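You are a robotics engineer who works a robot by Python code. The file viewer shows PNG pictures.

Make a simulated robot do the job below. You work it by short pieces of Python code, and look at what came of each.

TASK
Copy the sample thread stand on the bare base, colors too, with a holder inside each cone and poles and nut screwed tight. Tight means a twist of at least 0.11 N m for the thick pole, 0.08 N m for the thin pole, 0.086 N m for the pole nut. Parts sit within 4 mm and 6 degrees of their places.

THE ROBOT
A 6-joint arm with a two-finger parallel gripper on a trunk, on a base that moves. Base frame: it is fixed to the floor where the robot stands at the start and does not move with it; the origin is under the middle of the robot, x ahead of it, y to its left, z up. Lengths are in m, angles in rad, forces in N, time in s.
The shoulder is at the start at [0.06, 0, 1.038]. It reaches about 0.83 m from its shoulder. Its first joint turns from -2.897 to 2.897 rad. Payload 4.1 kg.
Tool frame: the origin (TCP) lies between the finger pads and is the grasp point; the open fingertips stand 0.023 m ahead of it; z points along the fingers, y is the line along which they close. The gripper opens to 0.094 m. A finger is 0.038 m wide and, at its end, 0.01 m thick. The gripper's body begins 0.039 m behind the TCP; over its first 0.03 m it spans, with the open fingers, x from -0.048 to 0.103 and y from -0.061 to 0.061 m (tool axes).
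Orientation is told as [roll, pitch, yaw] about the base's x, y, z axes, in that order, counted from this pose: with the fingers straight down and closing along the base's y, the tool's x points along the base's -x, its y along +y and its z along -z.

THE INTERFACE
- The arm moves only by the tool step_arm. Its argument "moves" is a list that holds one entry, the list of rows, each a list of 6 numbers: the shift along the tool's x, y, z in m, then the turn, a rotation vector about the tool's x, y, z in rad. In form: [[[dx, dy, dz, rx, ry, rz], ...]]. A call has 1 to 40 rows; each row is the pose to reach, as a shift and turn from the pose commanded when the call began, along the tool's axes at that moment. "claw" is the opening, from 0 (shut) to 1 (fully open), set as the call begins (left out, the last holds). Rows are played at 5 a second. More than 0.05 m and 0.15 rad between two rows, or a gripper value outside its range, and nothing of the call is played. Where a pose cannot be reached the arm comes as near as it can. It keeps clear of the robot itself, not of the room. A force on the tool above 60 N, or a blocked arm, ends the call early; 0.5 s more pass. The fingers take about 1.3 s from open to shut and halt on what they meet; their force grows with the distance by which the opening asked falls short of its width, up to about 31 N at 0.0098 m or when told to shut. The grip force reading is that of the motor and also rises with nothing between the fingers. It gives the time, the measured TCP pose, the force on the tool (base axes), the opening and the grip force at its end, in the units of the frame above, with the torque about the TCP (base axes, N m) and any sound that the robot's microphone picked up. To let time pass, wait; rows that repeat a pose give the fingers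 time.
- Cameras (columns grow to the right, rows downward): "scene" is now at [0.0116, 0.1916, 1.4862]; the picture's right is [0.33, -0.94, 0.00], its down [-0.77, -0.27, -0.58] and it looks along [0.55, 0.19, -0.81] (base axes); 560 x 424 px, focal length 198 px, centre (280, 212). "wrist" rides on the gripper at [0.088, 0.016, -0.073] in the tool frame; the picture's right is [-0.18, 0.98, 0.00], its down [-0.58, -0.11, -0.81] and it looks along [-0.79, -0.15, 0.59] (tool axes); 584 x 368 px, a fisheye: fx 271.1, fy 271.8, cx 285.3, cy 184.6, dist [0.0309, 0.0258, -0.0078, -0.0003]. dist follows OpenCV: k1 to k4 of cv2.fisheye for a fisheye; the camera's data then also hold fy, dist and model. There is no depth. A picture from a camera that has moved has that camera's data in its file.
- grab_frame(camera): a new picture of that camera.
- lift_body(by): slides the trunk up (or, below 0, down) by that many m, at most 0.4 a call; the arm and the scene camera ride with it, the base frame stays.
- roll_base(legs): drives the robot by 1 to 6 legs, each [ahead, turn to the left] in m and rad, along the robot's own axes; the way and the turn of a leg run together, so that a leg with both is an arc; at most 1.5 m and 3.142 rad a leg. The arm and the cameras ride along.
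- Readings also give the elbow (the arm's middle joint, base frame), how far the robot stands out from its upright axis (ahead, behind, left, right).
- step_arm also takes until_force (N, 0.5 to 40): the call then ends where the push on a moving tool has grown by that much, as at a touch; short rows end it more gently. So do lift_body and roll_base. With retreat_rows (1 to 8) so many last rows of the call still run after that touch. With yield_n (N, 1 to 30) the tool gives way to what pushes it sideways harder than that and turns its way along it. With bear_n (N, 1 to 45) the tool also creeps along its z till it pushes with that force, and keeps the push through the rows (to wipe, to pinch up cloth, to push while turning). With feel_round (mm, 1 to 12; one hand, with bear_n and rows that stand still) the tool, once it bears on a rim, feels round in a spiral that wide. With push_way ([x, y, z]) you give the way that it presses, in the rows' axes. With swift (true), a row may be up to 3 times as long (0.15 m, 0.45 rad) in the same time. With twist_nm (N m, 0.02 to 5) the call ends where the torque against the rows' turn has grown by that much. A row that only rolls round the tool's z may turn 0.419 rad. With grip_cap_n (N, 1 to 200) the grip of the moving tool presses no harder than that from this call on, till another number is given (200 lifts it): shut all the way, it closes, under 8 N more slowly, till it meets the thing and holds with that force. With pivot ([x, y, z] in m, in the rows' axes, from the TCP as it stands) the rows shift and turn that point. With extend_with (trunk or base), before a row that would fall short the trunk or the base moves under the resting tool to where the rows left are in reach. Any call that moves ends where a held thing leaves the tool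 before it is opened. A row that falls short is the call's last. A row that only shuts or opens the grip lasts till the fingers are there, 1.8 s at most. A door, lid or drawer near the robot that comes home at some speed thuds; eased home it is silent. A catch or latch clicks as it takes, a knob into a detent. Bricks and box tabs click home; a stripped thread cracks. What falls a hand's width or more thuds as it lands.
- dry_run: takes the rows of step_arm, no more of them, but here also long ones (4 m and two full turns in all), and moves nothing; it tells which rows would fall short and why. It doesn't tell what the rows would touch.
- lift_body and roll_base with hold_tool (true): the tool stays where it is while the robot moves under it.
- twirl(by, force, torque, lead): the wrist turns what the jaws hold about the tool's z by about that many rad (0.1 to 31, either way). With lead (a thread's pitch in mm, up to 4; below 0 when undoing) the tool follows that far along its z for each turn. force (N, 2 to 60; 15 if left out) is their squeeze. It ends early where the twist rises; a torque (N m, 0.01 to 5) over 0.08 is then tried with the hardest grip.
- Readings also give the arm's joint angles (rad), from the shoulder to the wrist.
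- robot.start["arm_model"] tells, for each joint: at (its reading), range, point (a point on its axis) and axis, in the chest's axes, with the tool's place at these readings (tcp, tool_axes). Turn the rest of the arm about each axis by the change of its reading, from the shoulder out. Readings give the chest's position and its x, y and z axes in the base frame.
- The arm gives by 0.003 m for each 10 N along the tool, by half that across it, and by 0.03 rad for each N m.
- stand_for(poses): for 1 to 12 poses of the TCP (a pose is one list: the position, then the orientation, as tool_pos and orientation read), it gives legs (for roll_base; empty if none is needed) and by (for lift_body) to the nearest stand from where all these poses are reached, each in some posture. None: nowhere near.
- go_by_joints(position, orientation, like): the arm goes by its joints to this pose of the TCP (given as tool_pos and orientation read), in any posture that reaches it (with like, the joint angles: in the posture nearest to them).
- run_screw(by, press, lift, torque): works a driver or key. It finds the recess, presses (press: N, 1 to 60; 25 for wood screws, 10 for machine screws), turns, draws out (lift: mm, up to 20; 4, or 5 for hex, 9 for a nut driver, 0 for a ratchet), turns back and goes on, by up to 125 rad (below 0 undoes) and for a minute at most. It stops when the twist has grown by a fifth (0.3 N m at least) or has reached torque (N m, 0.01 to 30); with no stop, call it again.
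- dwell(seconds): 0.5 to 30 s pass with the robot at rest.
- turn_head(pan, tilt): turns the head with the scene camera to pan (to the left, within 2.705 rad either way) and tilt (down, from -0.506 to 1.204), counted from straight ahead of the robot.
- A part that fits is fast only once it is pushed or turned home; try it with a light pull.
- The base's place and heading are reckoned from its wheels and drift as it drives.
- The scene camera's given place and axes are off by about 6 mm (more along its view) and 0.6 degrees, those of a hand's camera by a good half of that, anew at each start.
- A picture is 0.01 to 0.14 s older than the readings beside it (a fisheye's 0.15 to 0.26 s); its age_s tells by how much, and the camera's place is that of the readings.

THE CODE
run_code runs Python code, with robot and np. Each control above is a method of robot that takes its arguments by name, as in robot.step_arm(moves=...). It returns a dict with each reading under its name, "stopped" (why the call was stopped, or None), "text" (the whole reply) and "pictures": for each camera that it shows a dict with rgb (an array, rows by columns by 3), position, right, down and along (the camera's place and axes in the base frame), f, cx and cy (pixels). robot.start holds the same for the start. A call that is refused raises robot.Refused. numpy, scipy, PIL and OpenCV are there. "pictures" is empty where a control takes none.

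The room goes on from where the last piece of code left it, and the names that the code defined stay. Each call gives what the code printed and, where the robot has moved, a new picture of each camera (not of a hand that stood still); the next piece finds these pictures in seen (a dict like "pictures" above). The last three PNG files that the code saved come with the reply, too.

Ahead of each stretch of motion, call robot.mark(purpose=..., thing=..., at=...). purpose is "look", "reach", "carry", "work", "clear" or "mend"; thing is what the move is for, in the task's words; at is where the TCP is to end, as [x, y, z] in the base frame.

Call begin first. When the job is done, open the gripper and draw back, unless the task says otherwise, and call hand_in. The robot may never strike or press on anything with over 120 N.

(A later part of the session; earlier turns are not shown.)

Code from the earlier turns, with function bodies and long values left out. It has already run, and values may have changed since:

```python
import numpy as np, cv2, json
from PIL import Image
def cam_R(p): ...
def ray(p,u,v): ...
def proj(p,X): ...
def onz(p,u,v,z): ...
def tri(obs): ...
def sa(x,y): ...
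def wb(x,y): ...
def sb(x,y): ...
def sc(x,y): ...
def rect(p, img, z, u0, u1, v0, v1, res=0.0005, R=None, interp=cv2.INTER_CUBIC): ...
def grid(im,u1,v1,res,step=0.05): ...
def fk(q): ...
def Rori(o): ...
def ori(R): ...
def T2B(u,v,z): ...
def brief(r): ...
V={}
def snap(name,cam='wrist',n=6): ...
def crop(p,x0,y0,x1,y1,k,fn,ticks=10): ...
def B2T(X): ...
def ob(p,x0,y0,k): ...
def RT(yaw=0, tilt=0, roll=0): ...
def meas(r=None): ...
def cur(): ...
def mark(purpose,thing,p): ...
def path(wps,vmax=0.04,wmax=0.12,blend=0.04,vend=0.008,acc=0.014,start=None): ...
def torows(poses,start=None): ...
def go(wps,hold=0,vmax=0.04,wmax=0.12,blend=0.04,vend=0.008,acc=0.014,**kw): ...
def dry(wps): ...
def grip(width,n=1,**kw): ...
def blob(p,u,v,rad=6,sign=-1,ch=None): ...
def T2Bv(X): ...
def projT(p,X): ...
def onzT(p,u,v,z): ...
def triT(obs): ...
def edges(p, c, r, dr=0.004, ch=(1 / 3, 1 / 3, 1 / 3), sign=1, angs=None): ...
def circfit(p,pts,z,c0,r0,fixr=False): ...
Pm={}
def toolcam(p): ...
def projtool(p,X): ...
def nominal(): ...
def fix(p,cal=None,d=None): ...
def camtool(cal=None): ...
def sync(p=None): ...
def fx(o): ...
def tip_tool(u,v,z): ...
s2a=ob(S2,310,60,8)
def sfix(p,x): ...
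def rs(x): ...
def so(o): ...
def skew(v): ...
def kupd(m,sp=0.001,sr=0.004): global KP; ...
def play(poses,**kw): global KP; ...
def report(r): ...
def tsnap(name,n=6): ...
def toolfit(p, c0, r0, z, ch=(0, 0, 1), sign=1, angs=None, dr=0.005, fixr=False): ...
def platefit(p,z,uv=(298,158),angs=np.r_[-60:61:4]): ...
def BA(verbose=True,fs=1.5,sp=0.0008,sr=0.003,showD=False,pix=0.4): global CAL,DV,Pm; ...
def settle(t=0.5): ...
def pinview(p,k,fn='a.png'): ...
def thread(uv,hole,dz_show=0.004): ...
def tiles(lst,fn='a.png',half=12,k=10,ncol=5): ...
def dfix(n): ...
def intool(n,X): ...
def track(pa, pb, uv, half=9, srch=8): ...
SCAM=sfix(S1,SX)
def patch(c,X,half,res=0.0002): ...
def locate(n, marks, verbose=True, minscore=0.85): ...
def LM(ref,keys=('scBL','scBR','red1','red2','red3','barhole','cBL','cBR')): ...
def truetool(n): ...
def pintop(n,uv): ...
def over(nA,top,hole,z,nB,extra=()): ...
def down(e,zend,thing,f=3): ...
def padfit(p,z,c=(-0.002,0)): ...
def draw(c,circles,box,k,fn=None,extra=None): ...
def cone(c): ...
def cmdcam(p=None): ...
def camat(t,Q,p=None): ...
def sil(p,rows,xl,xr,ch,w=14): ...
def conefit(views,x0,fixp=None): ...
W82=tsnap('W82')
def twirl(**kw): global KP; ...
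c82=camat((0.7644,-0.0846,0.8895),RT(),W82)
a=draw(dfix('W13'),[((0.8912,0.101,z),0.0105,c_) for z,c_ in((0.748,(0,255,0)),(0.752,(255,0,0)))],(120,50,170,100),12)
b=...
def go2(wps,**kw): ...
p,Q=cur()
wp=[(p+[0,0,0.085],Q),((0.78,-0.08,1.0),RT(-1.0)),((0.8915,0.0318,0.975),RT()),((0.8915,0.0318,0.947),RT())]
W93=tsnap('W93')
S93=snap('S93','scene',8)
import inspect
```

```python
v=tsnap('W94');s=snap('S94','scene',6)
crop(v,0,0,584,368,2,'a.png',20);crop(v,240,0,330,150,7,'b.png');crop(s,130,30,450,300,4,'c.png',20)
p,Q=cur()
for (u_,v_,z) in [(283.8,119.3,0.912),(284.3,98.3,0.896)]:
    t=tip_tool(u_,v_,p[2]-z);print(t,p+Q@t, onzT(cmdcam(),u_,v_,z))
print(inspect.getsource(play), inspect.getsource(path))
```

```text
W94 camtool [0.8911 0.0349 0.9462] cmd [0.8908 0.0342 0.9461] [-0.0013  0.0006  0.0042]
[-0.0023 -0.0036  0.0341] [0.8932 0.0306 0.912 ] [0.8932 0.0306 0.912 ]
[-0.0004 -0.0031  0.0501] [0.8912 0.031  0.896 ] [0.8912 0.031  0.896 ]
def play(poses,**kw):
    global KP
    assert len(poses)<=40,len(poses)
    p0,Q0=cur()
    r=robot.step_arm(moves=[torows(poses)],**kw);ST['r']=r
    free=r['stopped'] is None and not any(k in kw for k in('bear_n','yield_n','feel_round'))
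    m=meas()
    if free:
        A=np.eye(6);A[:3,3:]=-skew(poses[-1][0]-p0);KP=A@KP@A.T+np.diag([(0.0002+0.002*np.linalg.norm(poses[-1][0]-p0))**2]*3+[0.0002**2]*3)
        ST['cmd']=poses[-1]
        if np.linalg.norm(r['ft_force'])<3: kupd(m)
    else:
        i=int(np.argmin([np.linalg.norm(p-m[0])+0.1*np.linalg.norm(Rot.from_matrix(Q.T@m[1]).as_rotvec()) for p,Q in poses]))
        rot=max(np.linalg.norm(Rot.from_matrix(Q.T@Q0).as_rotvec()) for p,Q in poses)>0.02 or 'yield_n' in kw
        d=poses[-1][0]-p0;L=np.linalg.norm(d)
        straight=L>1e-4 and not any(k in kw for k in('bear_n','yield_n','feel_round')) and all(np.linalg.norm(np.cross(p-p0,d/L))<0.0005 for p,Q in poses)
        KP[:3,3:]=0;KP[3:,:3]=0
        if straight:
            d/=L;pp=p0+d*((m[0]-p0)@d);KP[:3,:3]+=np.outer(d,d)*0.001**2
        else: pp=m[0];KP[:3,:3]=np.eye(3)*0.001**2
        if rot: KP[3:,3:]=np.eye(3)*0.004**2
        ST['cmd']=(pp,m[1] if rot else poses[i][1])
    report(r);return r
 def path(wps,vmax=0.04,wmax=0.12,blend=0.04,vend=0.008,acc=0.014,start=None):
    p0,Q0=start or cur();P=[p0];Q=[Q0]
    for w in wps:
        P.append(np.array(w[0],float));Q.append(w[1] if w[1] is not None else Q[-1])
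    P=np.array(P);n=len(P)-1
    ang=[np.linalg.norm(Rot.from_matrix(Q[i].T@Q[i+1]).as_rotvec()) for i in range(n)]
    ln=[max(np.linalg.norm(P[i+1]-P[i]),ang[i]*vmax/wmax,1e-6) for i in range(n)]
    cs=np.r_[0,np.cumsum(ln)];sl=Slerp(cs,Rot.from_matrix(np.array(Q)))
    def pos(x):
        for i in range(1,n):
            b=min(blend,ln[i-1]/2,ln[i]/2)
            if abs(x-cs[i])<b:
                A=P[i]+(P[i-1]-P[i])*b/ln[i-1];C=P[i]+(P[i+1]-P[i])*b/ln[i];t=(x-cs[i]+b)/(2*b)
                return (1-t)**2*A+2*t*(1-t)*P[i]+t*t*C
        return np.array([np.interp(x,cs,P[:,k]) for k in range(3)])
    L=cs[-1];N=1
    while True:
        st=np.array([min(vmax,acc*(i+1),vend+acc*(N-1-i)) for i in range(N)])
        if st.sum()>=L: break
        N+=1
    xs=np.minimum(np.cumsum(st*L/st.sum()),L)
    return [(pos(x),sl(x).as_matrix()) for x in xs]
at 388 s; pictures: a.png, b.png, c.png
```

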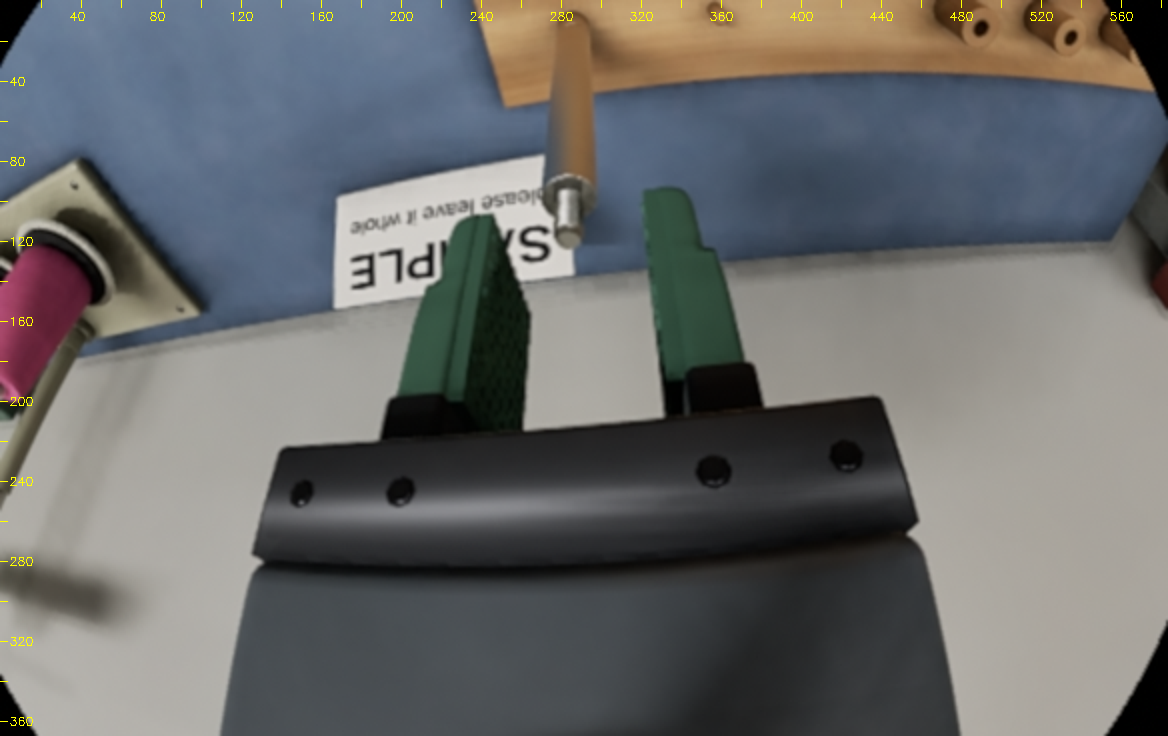

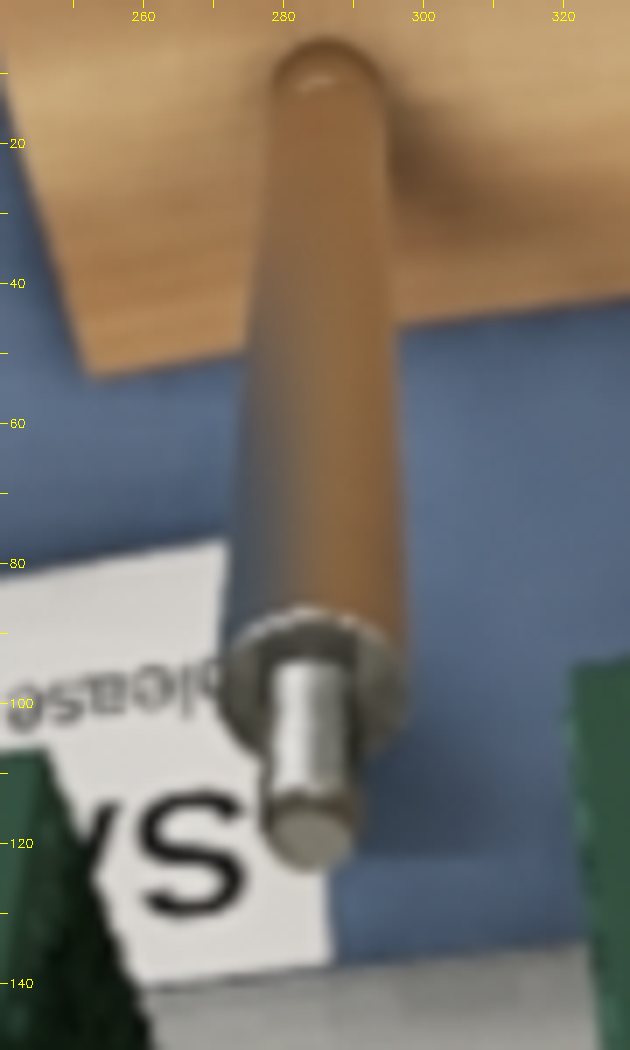

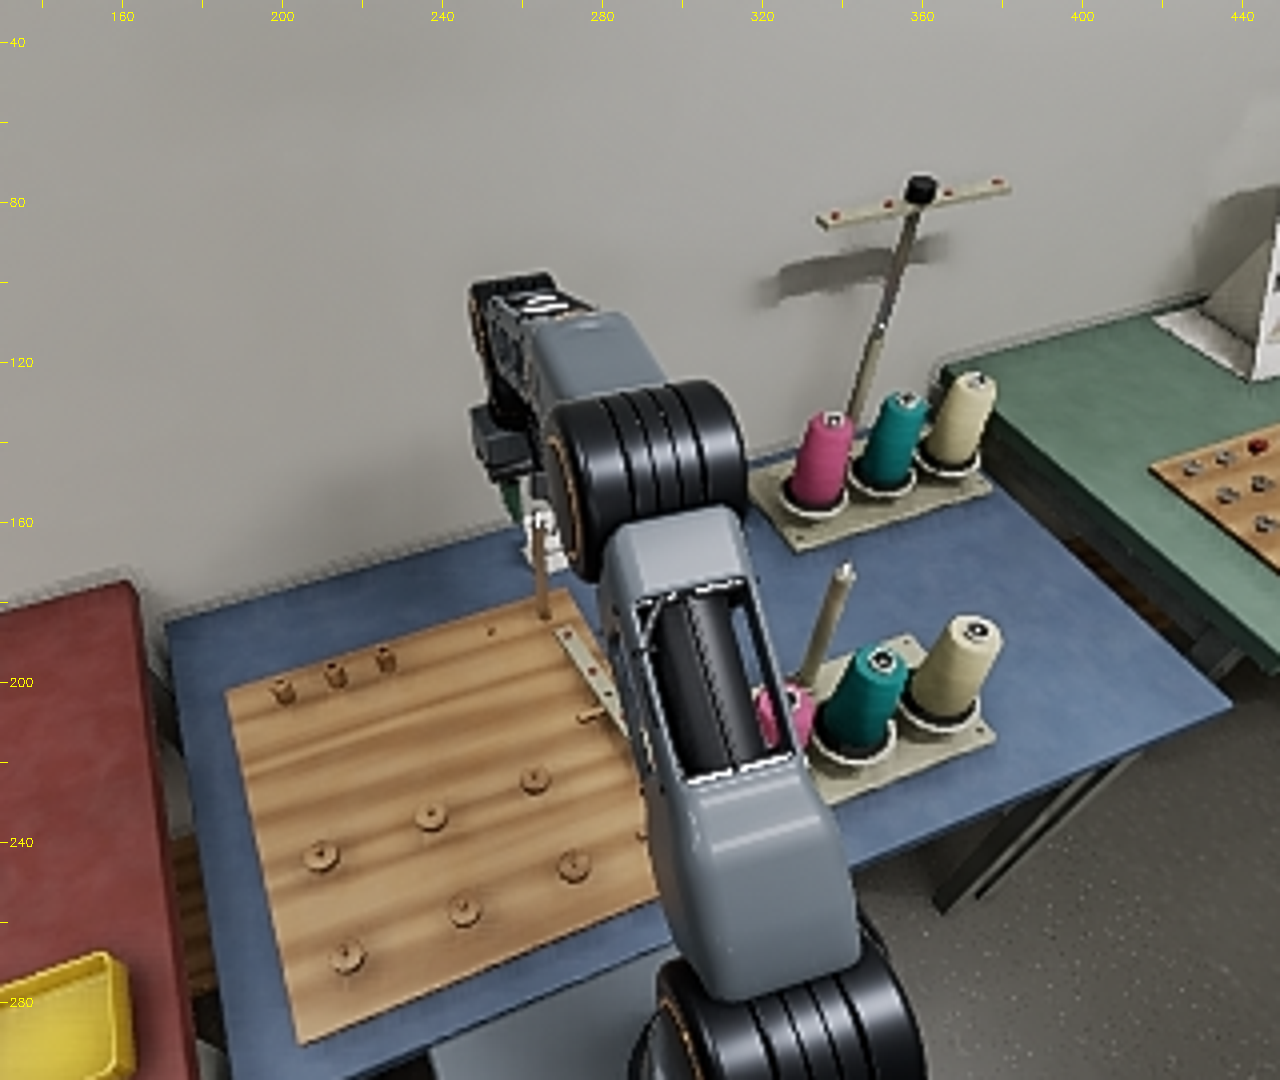

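```python
c=cmdcam(v)
print('foot near edge',onzT(c,286,5,0.748))
for z in (0.89,0.894,0.896,0.898,0.90):print(z,onzT(c,284.3,98.3,z), np.linalg.norm(onzT(c,271,98.5,z)-onzT(c,298,98,z)))
for z in (0.908,0.91,0.912,0.914,0.916):print(z,onzT(c,283.8,119.3,z), np.linalg.norm(onzT(c,277,119.3,z)-onzT(c,290.5,119,z)))
draw(c,[((0.8912,0.031,0.896),0.0075,(0,255,0)),((0.8912,0.031,0.748),0.0075,(0,255,0)),((0.8912,0.031,0.914),0.003,(255,0,0))],(240,0,330,150),7,'b.png');
```

```text
foot near edge [0.8825 0.0326 0.748 ]
0.89 [0.8954 0.0302 0.89  ] 0.015843222460985535
0.894 [0.8926 0.0307 0.894 ] 0.015362231295490483
0.896 [0.8912 0.031  0.896 ] 0.015121735712742916
0.898 [0.8898 0.0313 0.898 ] 0.014881240129995416
0.9 [0.8884 0.0316 0.9   ] 0.0146407445472479
0.908 [0.8965 0.0299 0.908 ] 0.007319563884898785
0.91 [0.8948 0.0302 0.91  ] 0.0071908736749129185
0.912 [0.8932 0.0306 0.912 ] 0.00706218346492705
0.914 [0.8915 0.0309 0.914 ] 0.0069334932549412085
0.916 [0.8899 0.0312 0.916 ] 0.006804803044955374
at 388 s; pictures: b.png
```

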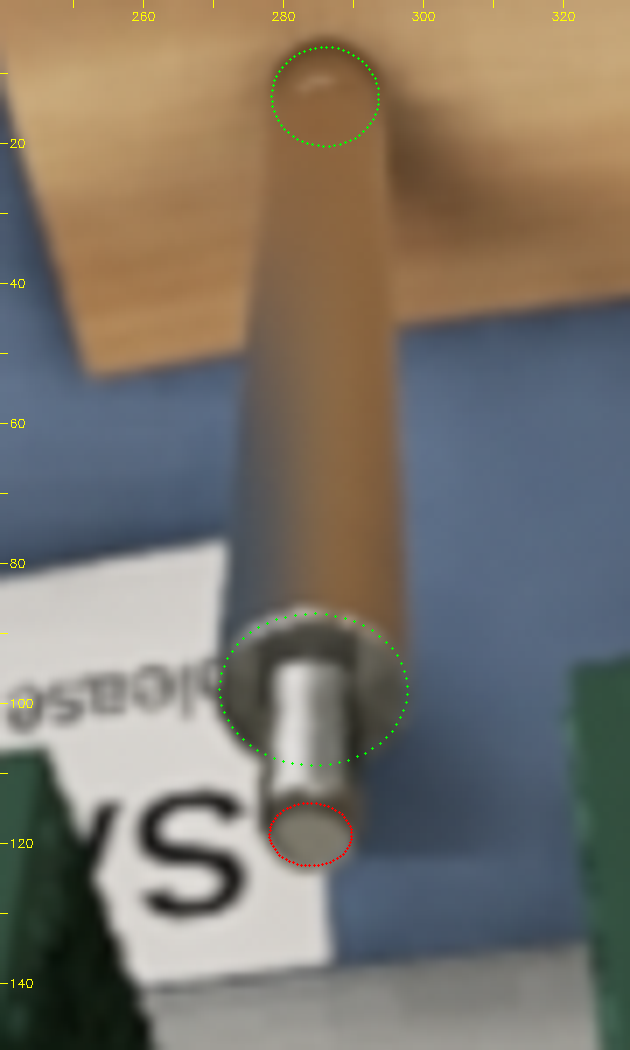

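```python
G=np.array([0.8909,0.0317,0.881])
mark('reach','thin pole',G)
go([([0.8909,0.0317,0.925],RT()),(G,RT())],vmax=0.02,vend=0.005,blend=0.01)
grip(0)
v=tsnap('W95');crop(v,200,0,400,260,4,'a.png')
```

```text
t 389.4 p [0.8907 0.0322 0.8828] rpy [0.    0.001 0.005] F [-0.8 -0.8  0.8] Tq [-0.01  0.01  0.  ] open 0.0326 ff 0.0 cz 1.0388
t 390.4 p [0.8907 0.0322 0.8827] rpy [-0.002  0.    -0.002] F [-0.5 -0.3 -0.1] Tq [ 0.01  0.03 -0.03] open 0.0153 ff 31.6 cz 1.0388
   > mean force: [-0.15, 0.04, 0.0]
W95 camtool [0.8922 0.03   0.8821] cmd [0.8911 0.0316 0.8818] [-0.0005  0.     -0.0002]
at 390 s; pictures: scene, wrist, a.png
```

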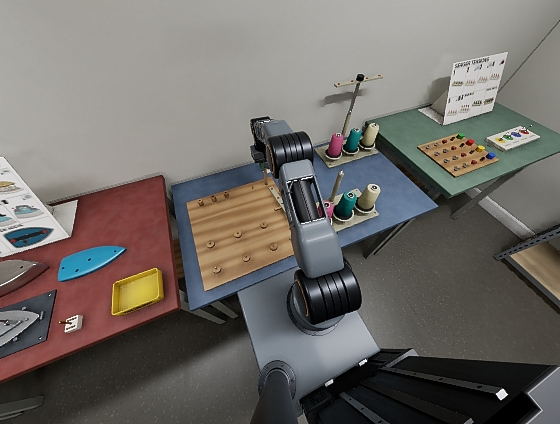

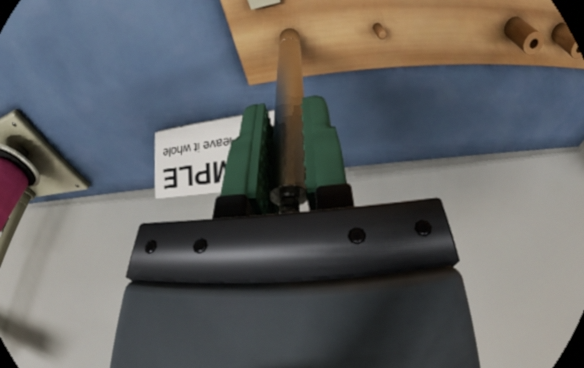

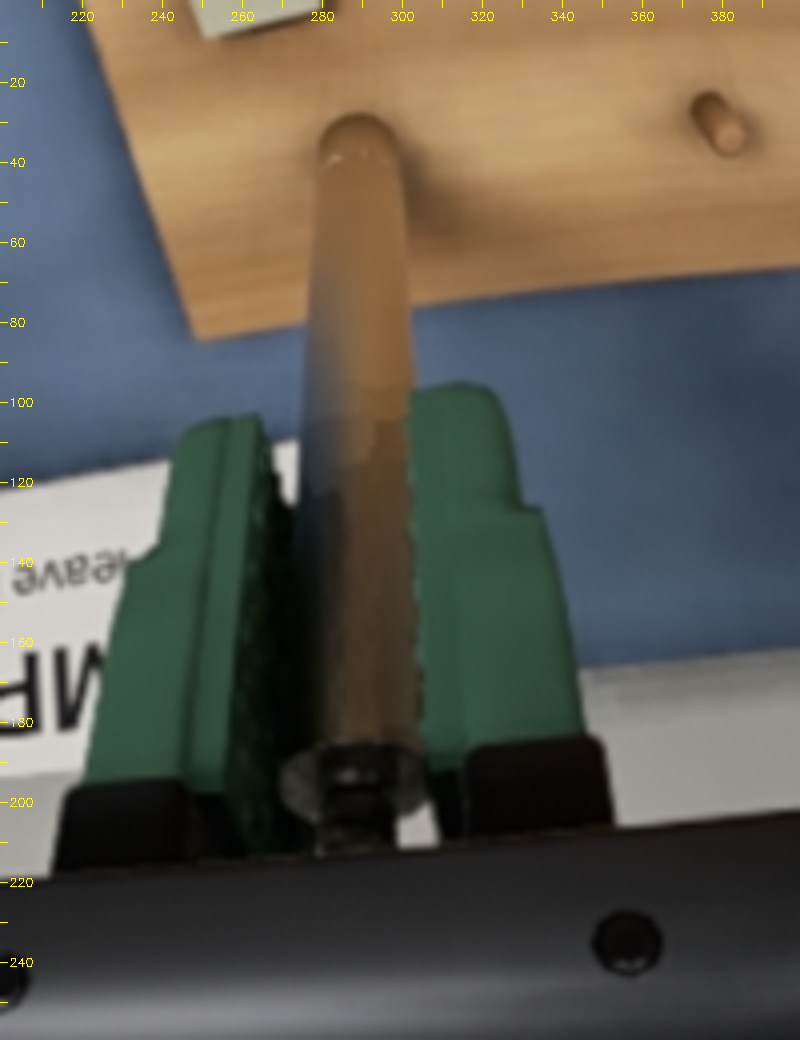

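```python
p,Q=cur()
print('foot near edge tool',tip_tool(289,28,0.134))
H=np.array([0.6805,-0.2088,1.092])
wps=[([p[0],p[1],0.93],RT()),([0.86,0.0,1.03],RT()),([0.74,-0.14,1.10],RT()),(H,RT())]
dry(wps)
mark('carry','thin pole',H)
go(wps,vmax=0.04,blend=0.04,acc=0.008,vend=0.005)
settle()
v=tsnap('W96');s=snap('S96','scene',6)
crop(v,220,0,360,120,7,'a.png');crop(v,0,0,584,368,2,'b.png',20)
```

```text
foot near edge tool [0.0079 0.0014 0.134 ]
every row is in reach
t 394.0 p [ 0.6807 -0.2093  1.0933] rpy [-0.002  0.    -0.002] F [-0.1  0.6 -1.2] Tq [ 0.02 -0.02  0.04] open 0.0153 ff 31.2 cz 1.0388
t 394.5 p [ 0.6811 -0.2091  1.0932] rpy [-0.002  0.    -0.002] F [-0.3  0.2 -0.8] Tq [-0.    0.02 -0.02] open 0.0153 ff 31.3 cz 1.0388
   > mean force: [0.14, 0.02, -1.3]
W96 camtool [ 0.6811 -0.2093  1.0931] cmd [ 0.6808 -0.2091  1.093 ] [-0.0007  0.0001 -0.0004]
at 395 s; pictures: scene, wrist, a.png, b.png
```

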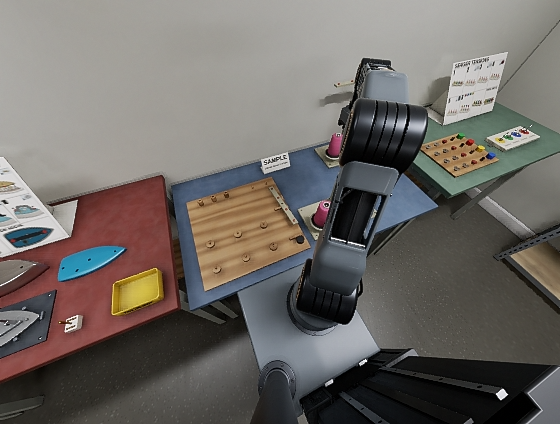

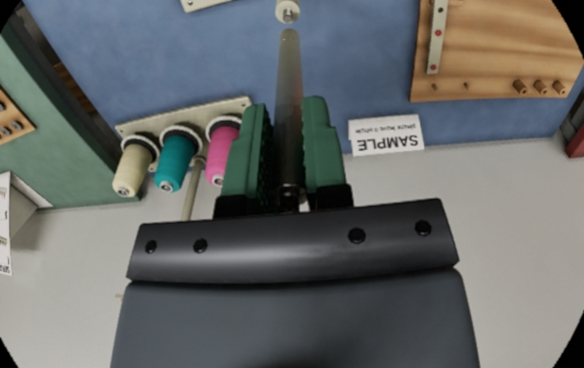

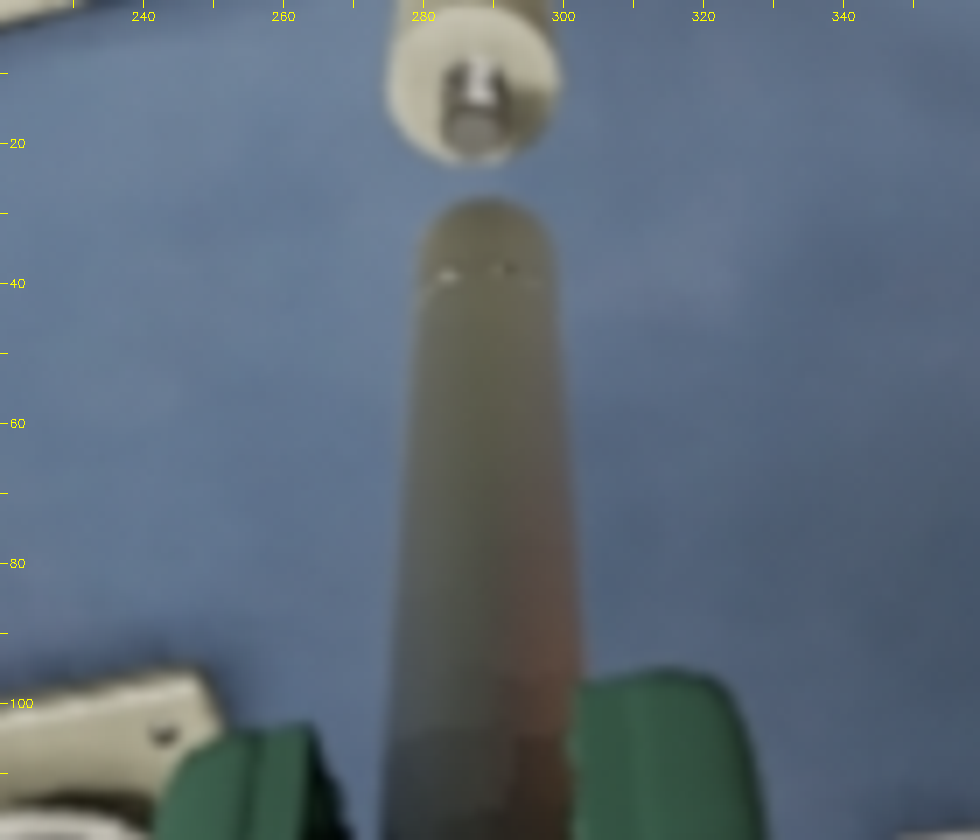

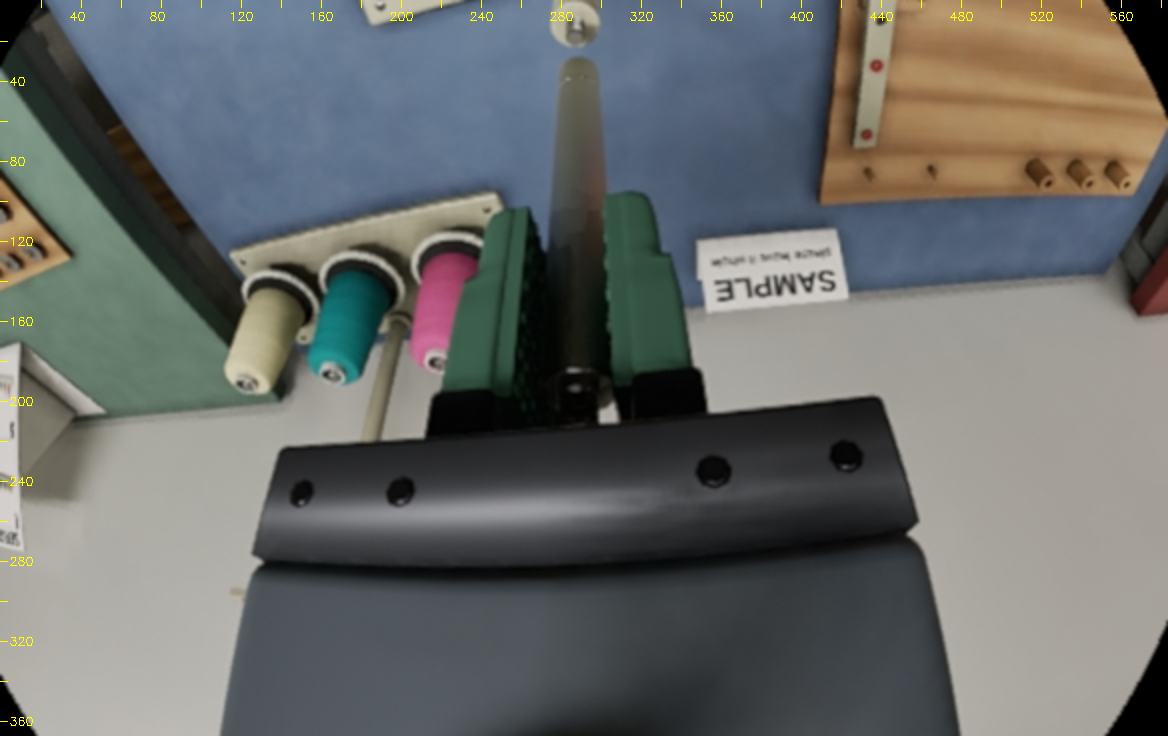

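```python
p,Q=cur();c=cmdcam(v)
for z in (0.928,0.93,0.932):print('shoulder',z,onzT(c,287.2,11.8,z),np.linalg.norm(onzT(c,274.8,12,z)-onzT(c,299.6,11.5,z)))
for z in (0.943,0.945,0.947):print('top',z,onzT(c,287.6,17.7,z))
ft=np.array([0.0002,0.0,0.134])
for y in (-0.001,-0.0005,0,0.0005): print(y,projT(c,p+Q@[0.0002,y,0.134]))
F=p+Q@[0.0002,-0.0001,0.134];print(F)
draw(c,[(F,0.0078,(0,255,0)),((0.6675,-0.2093,0.930),0.011,(0,255,0)),((0.6675,-0.2093,0.946),0.0035,(255,0,0))],(255,0,325,60),14,'b.png');
```

```text
shoulder 0.928 [ 0.6693 -0.2087  0.928 ] 0.021326316249223626
shoulder 0.93 [ 0.6686 -0.2085  0.93  ] 0.021148995410647884
shoulder 0.932 [ 0.668  -0.2084  0.932 ] 0.02097167457207211
top 0.943 [ 0.6697 -0.2084  0.943 ]
top 0.945 [ 0.669  -0.2082  0.945 ]
top 0.947 [ 0.6683 -0.2081  0.947 ]
-0.001 [287.8046  37.2885]
-0.0005 [288.4257  37.1869]
0 [289.0471  37.0857]
0.0005 [289.6688  36.985 ]
[ 0.6806 -0.2093  0.959 ]
at 395 s; pictures: b.png
```

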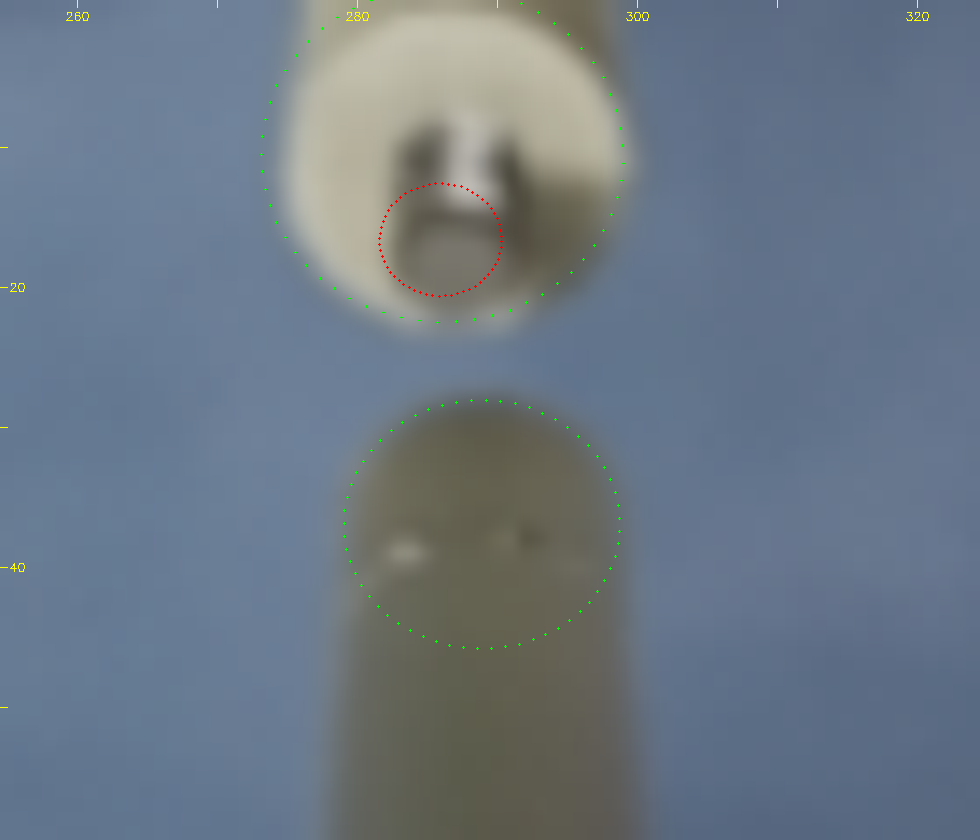

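```python
p,Q=cur();d=np.array([0.6685,-0.2083,0])-np.array([F[0],F[1],0]);A=p+d
mark('carry','thin pole',[A[0],A[1],1.072])
go([([A[0],A[1],p[2]-0.006],RT())],vmax=0.008,vend=0.003,acc=0.004)
r=go([([A[0],A[1],1.064],RT())],vmax=0.003,vend=0.003,until_force=5)
print(r['text'])
settle()
v=tsnap('W97');crop(v,255,0,325,70,12,'a.png')
```

```text
t 395.6 p [ 0.6668 -0.209   1.0865] rpy [-0.002  0.    -0.002] F [-0.   0.2 -1. ] Tq [ 0.02 -0.05 -0.03] open 0.0153 ff 30.5 cz 1.0388
t 397.5 p [ 0.6681 -0.2086  1.0705] rpy [-0.001  0.001 -0.005] F [-2.1 -1.   0. ] Tq [-0.04  0.03  0.01] open 0.0153 ff 31.0 cz 1.0387
   > stopped in row 7: the force on the tool changed by as much as was asked; the commanded pose now lies on the row's line, as far along as the tool got
time_s: 397.5
tool_pos: [0.6999, 0.0052, 1.0705]
orientation: [-0.001, 0.001, 0.305]
ft_force: [-1.7, -1.6, 0.0]
ft_torque: [-0.05, 0.02, 0.01]
opening: 0.0153
finger_force: 31.0
joint angles: [0.698, 0.382, 0.0, 1.494, -0.002, 1.265, -0.693]
elbow: [0.3927, 0.1289, 1.317]
joints allow a turn about the tool's z of: [3.665, -2.269]
trunk travel left (down, up): [-0.469, 0.121]
robot x, y, heading: [0.1941, 0.17, 0.309]
stands out: [0.481, 0.261, 0.27, 0.363]
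chest position: [0.1967, 0.1705, 1.0387]
chest axes: [[0.9522, 0.3056, 0.0001], [-0.3056, 0.9522, 0.0002], [-0.0001, -0.0002, 1.0]]
head pan, tilt: [-0.398, 0.977]
stopped in row 7: the force on the tool changed by as much as was asked; the commanded pose now lies on the row's line, as far along as the tool got
t 398.0 p [ 0.6681 -0.2086  1.0705] rpy [-0.003  0.001 -0.005] F [-1.6 -1.2  0.5] Tq [-0.    0.03 -0.02] open 0.0153 ff 31.1 cz 1.0388
   > mean force: [-1.18, -2.24, 0.12]
W97 camtool [ 0.6683 -0.2077  1.0713] cmd [ 0.6685 -0.2081  1.0708] [-0.0005 -0.     -0.0006]
at 398 s; pictures: scene, wrist, a.png
```

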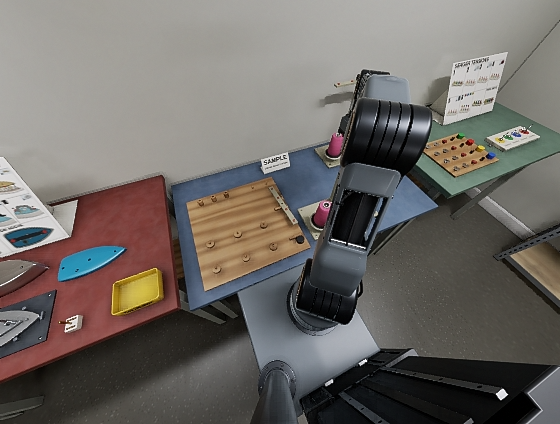

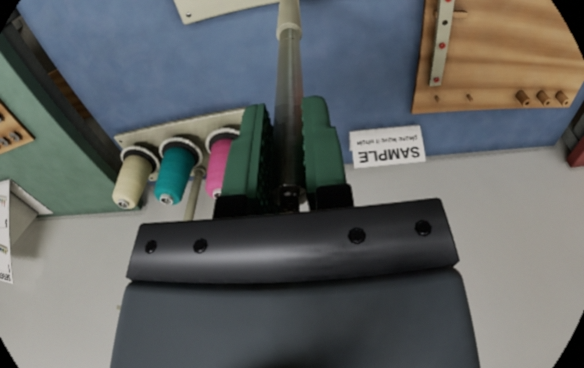

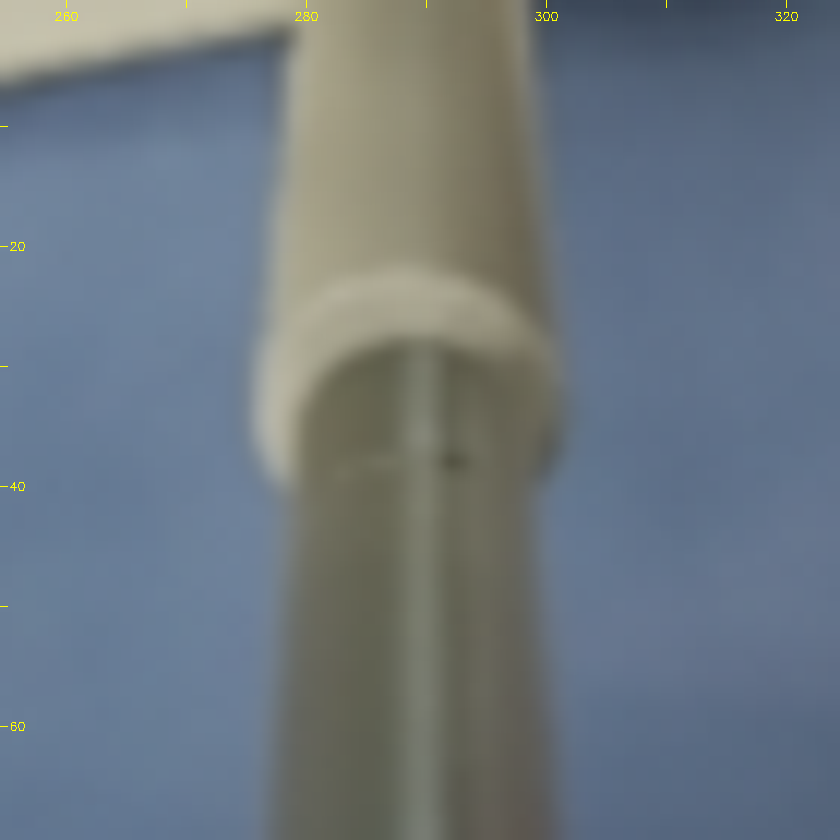

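```python
p,Q=cur();mark('work','thin pole',[p[0],p[1],p[2]-0.005])
r=twirl(by=31,force=20,torque=0.13,lead=1.25)
v=tsnap('W98');crop(v,240,0,340,100,9,'a.png')
```

```text
time_s: 464.3
tool_pos: [0.6966, 0.0047, 1.067]
orientation: [-0.001, -0.01, -3.006]
ft_force: [0.0, 0.1, -0.6]
mean force: [0.03, 0.11, 0.05]
ft_torque: [0.0, -0.02, 0.01]
opening: 0.0257
finger_force: 0.1
joint angles: [0.703, 0.386, 0.0, 1.503, -0.007, 1.262, 2.615]
elbow: [0.3956, 0.1285, 1.3127]
trunk travel left (down, up): [-0.468, 0.122]
robot x, y, heading: [0.1941, 0.17, 0.309]
stands out: [0.539, 0.261, 0.27, 0.365]
chest position: [0.1968, 0.1707, 1.0388]
chest axes: [[0.9521, 0.3057, 0.0], [-0.3057, 0.9521, 0.0], [0.0, 0.0, 1.0]]
head pan, tilt: [-0.398, 0.977]
fingers rolled: 22.166
strokes: 8
t 464.3 p [ 0.6648 -0.208   1.067 ] rpy [-0.001 -0.01   2.967] F [ 0.   0.1 -0.6] Tq [-0.01 -0.02  0.01] open 0.0257 ff 0.1 cz 1.0388
   > mean force: [0.03, 0.11, 0.05]
   > fingers rolled: 22.166
   > strokes: 8
W98 camtool [ 0.6621 -0.2118  1.0655] cmd [ 0.6634 -0.2099  1.0662] [-0.0012 -0.0109  2.9669]
at 464 s; pictures: scene, wrist, a.png
```

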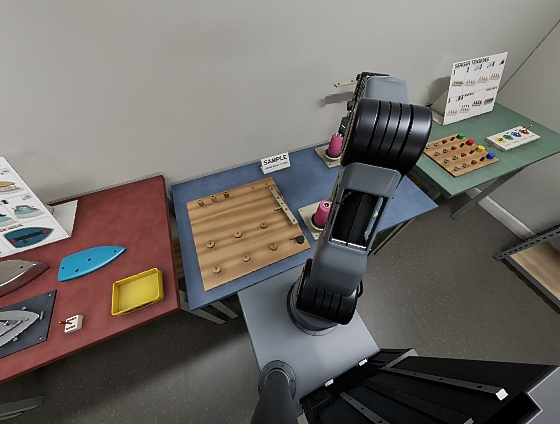

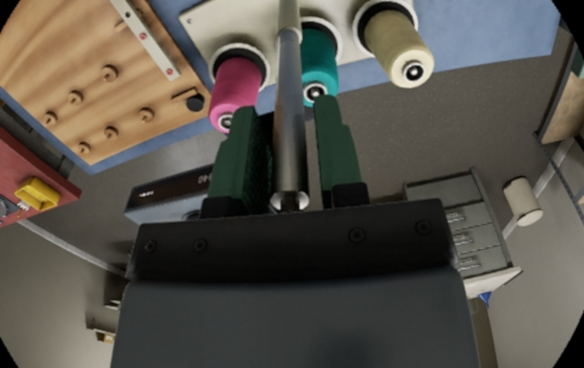

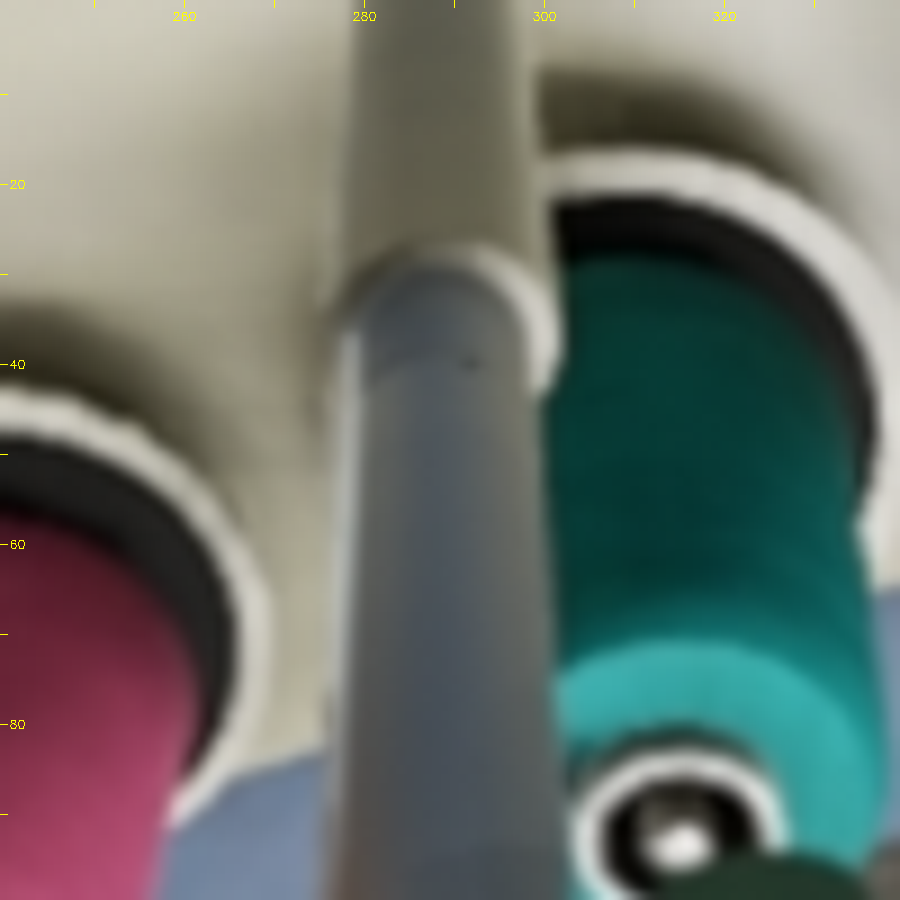

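```python
p,Q=cur();mark('work','thin pole',[p[0],p[1],p[2]-0.001])
r=twirl(by=15,force=20,torque=0.13,lead=1.25)
v=tsnap('W99');crop(v,240,0,340,100,9,'a.png')
```

```text
time_s: 486.2
tool_pos: [0.6977, 0.0049, 1.065]
orientation: [-0.002, -0.003, -2.048]
ft_force: [-0.3, 0.1, 1.1]
mean force: [0.06, -0.03, -0.03]
ft_torque: [-0.02, 0.02, 0.02]
opening: 0.0256
finger_force: 0.1
joint angles: [0.703, 0.384, 0.0, 1.511, -0.005, 1.25, 1.658]
elbow: [0.3917, 0.1322, 1.3112]
trunk travel left (down, up): [-0.468, 0.122]
robot x, y, heading: [0.1941, 0.17, 0.309]
stands out: [0.529, 0.261, 0.27, 0.364]
chest position: [0.1968, 0.1707, 1.0388]
chest axes: [[0.9521, 0.3058, 0.0], [-0.3058, 0.9521, 0.0], [0.0, 0.0, 1.0]]
head pan, tilt: [-0.398, 0.977]
fingers rolled: 2.339
strokes: 3
stopped: the twist at the wrist rose to the torque asked for
t 486.2 p [ 0.6659 -0.2082  1.065 ] rpy [-0.002 -0.003 -2.358] F [-0.3  0.2  1.1] Tq [-0.01  0.03  0.02] open 0.0256 ff 0.1 cz 1.0388
   > mean force: [0.06, -0.03, -0.03]
   > fingers rolled: 2.339
   > strokes: 3
   > stopped: the twist at the wrist rose to the torque asked for
W99 camtool [ 0.6642 -0.2115  1.0651] cmd [ 0.6651 -0.2098  1.0651] [-0.0026 -0.0048 -2.3582]
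at 486 s; pictures: scene, wrist, a.png
```

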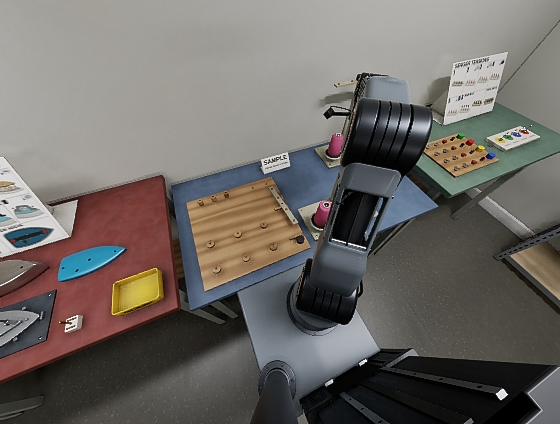

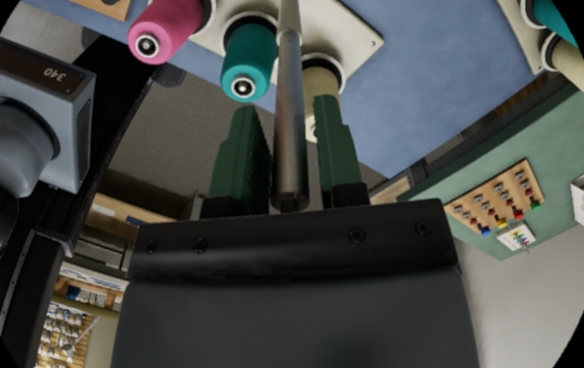

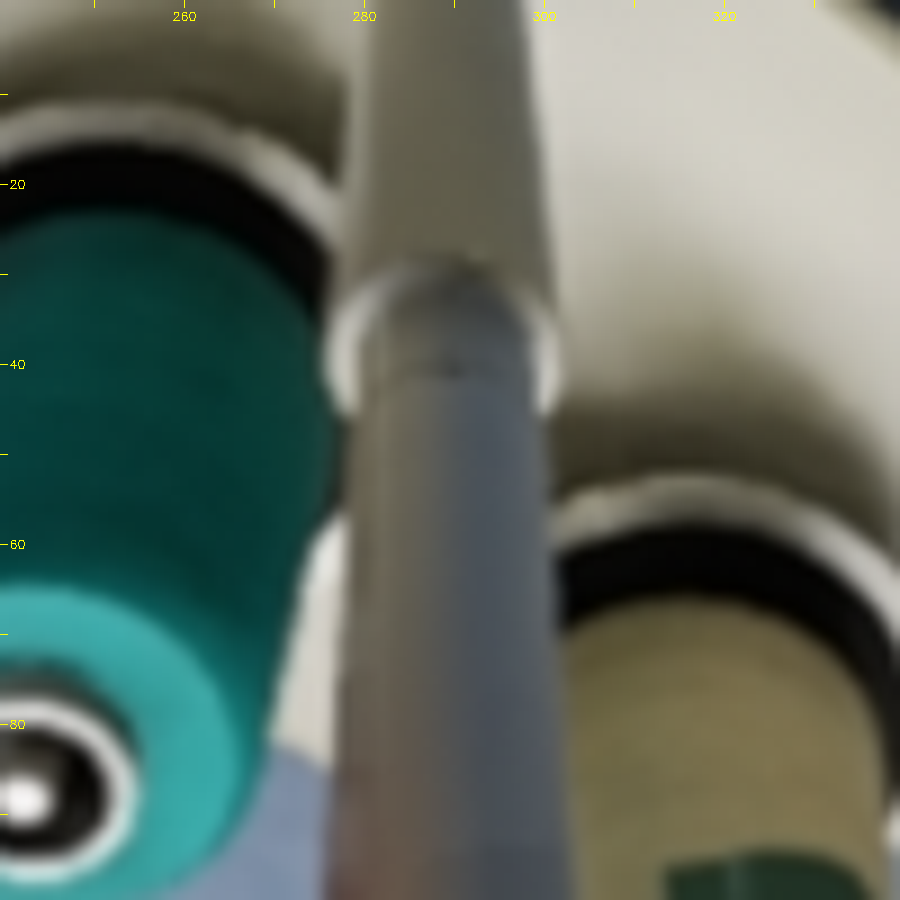

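```python
s=V['S94']
crop(s,310,65,395,175,10,'a.png')
print({k:np.round(x,4) for k,x in Pm.items()})
s2=snap('S99','scene',8);crop(s2,255,170,320,255,12,'b.png')
for z in (1.08,1.084,1.088):
    P=np.array([onzT(SCAM,*q,z) for q in [(338.5,83.5),(351.5,80.5),(366.5,77.7),(379,75)]]);d=P[0]-P[3];print(z,P.round(4).tolist(),np.degrees(np.arctan2(d[1],d[0])),np.linalg.norm(d))
print(list(V.keys()))
```

```text
{'w2': array([0.8033, 0.1556, 0.7543]), 'w1': array([0.8093, 0.3007, 0.7544]), 'pin3top': array([0.8916, 0.2314, 0.8905]), 'pin2top': array([0.891 , 0.2918, 0.8906]), 'pin1top': array([0.8908, 0.3522, 0.8907]), 'sock3': array([0.8909, 0.2313, 0.7763]), 'sock2': array([0.891 , 0.2914, 0.7764]), 'sock1': array([0.8907, 0.3517, 0.7763]), 'red4': array([0.8451, 0.0179, 0.7579]), 'red3': array([0.7753, 0.0135, 0.7646]), 'red2': array([0.696 , 0.0082, 0.7719]), 'trayBL': array([0.929 , 0.4166, 0.7475]), 'trayBR': array([ 0.9274, -0.0132,  0.7473]), 'bossR': array([ 0.5789, -0.3178,  0.7741]), 'scBL': array([ 0.6775, -0.0598,  0.7517]), 'scBR': array([ 0.6745, -0.3594,  0.7518]), 'cBL': array([ 0.689 , -0.0451,  0.7502]), 'cBR': array([ 0.687 , -0.372 ,  0.7502]), 'creamtop': array([ 0.7649, -0.0849,  0.8466]), 'barhole': array([0.7354, 0.0107, 0.766 ]), 'bossM': array([ 0.5799, -0.2087,  0.7741]), 'bossL': array([ 0.5809, -0.0992,  0.7739]), 'red1': array([0.6264, 0.0035, 0.7787]), 'topR': array([ 0.5799, -0.3185,  0.8961]), 'topM': array([ 0.5809, -0.2087,  0.8959]), 'topL': array([ 0.5831, -0.0973,  0.8943]), 'topR2': array([ 0.5732, -0.3166,  0.8966]), 'pad1': array([0.6712, 0.3565, 0.761 ]), 'pad2': array([0.6702, 0.2411, 0.761 ]), 'pad3': array([0.6701, 0.1267, 0.761 ]), 'h1': array([0.5749, 0.1976, 0.795 ]), 'h2': array([0.5396, 0.1569, 0.795 ]), 'h3': array([0.6264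, 0.0588, 0.795 ]), 'nut': array([0.5388, 0.0186, 0.77  ]), 'pink': array([ 0.7878, -0.3357,  0.846 ]), 'teal': array([ 0.7841, -0.4507,  0.846 ]), 'cream': array([ 0.7659, -0.0847,  0.8458]), 'thickTop': array([0.8922, 0.1011, 0.9332]), 'thickSh': array([0.8919, 0.1009, 0.9156]), 'thinTop': array([0.8917, 0.0325, 0.9112]), 'thinSh': array([0.8926, 0.0318, 0.8955]), 'stud': array([ 0.668 , -0.2096,  0.7739])}
1.08 [[1.0362, -0.3956, 1.08], [1.0384, -0.467, 1.08], [1.0352, -0.5485, 1.08], [1.0357, -0.6213, 1.08]] 89.86280274328135 0.22572440042570768
1.084 [[1.0284, -0.3894, 1.084], [1.0306, -0.4601, 1.084], [1.0274, -0.5408, 1.084], [1.0279, -0.6129, 1.084]] 89.8628027432813 0.2235064889656127
1.088 [[1.0206, -0.3832, 1.088], [1.0227, -0.4532, 1.088], [1.0196, -0.5331, 1.088], [1.0201, -0.6045, 1.088]] 89.86280274328134 0.22128857750551775
['S0', 'W0', 'S1', 'W1', 'W2', 'S2', 'W3', 'W4', 'W5', 'S5', 'W6', 'W7', 'W8', 'W9', 'W10', 'W11', 'W12', 'W13', 'W14', 'W15', 'W16', 'S16', 'W17', 'tmp', 'W18', 'W19', 'W20', 'W21', 'W22', 'W23', 'W24', 'W25', 'W26', 'W27', 'W28', 'W29', 'W30', 'W31', 'W32', 'W33', 'S33', 'W34', 'W35', 'W36', 'W37', 'W38', 'W39', 'W40', 'W41', 'W42', 'W43', 'W44', 'W45', 'W46', 'W47', 'W48', 'W49', 'W50', 'W51', 'W52', 'W53', 'W54', 'W55', 'W56', 'W57', 'W58', 'W59', 'W60', 'W61', 'W62', 'W63', 'W64', 'W65', 'W66', 'W67', 'W68', 'W69', 'W70', 'W71', 'W72', 'W73', 'W74', 'W75', 'W76', 'S76', 'W77', 'W78', 'S78', 'W79', 'W80', 'S80', 'W81', 'W82', 'S82', 'W83', 'W84', 'W85', 'W86', 'W87', 'W88', 'S88', 'W89', 'W90', 'W91', 'W92', 'S92', 'W93', 'S93', 'W94', 'S94', 'W95', 'W96', 'S96', 'W97', 'W98', 'W99', 'S99']
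at 486 s; pictures: a.png, b.png
```

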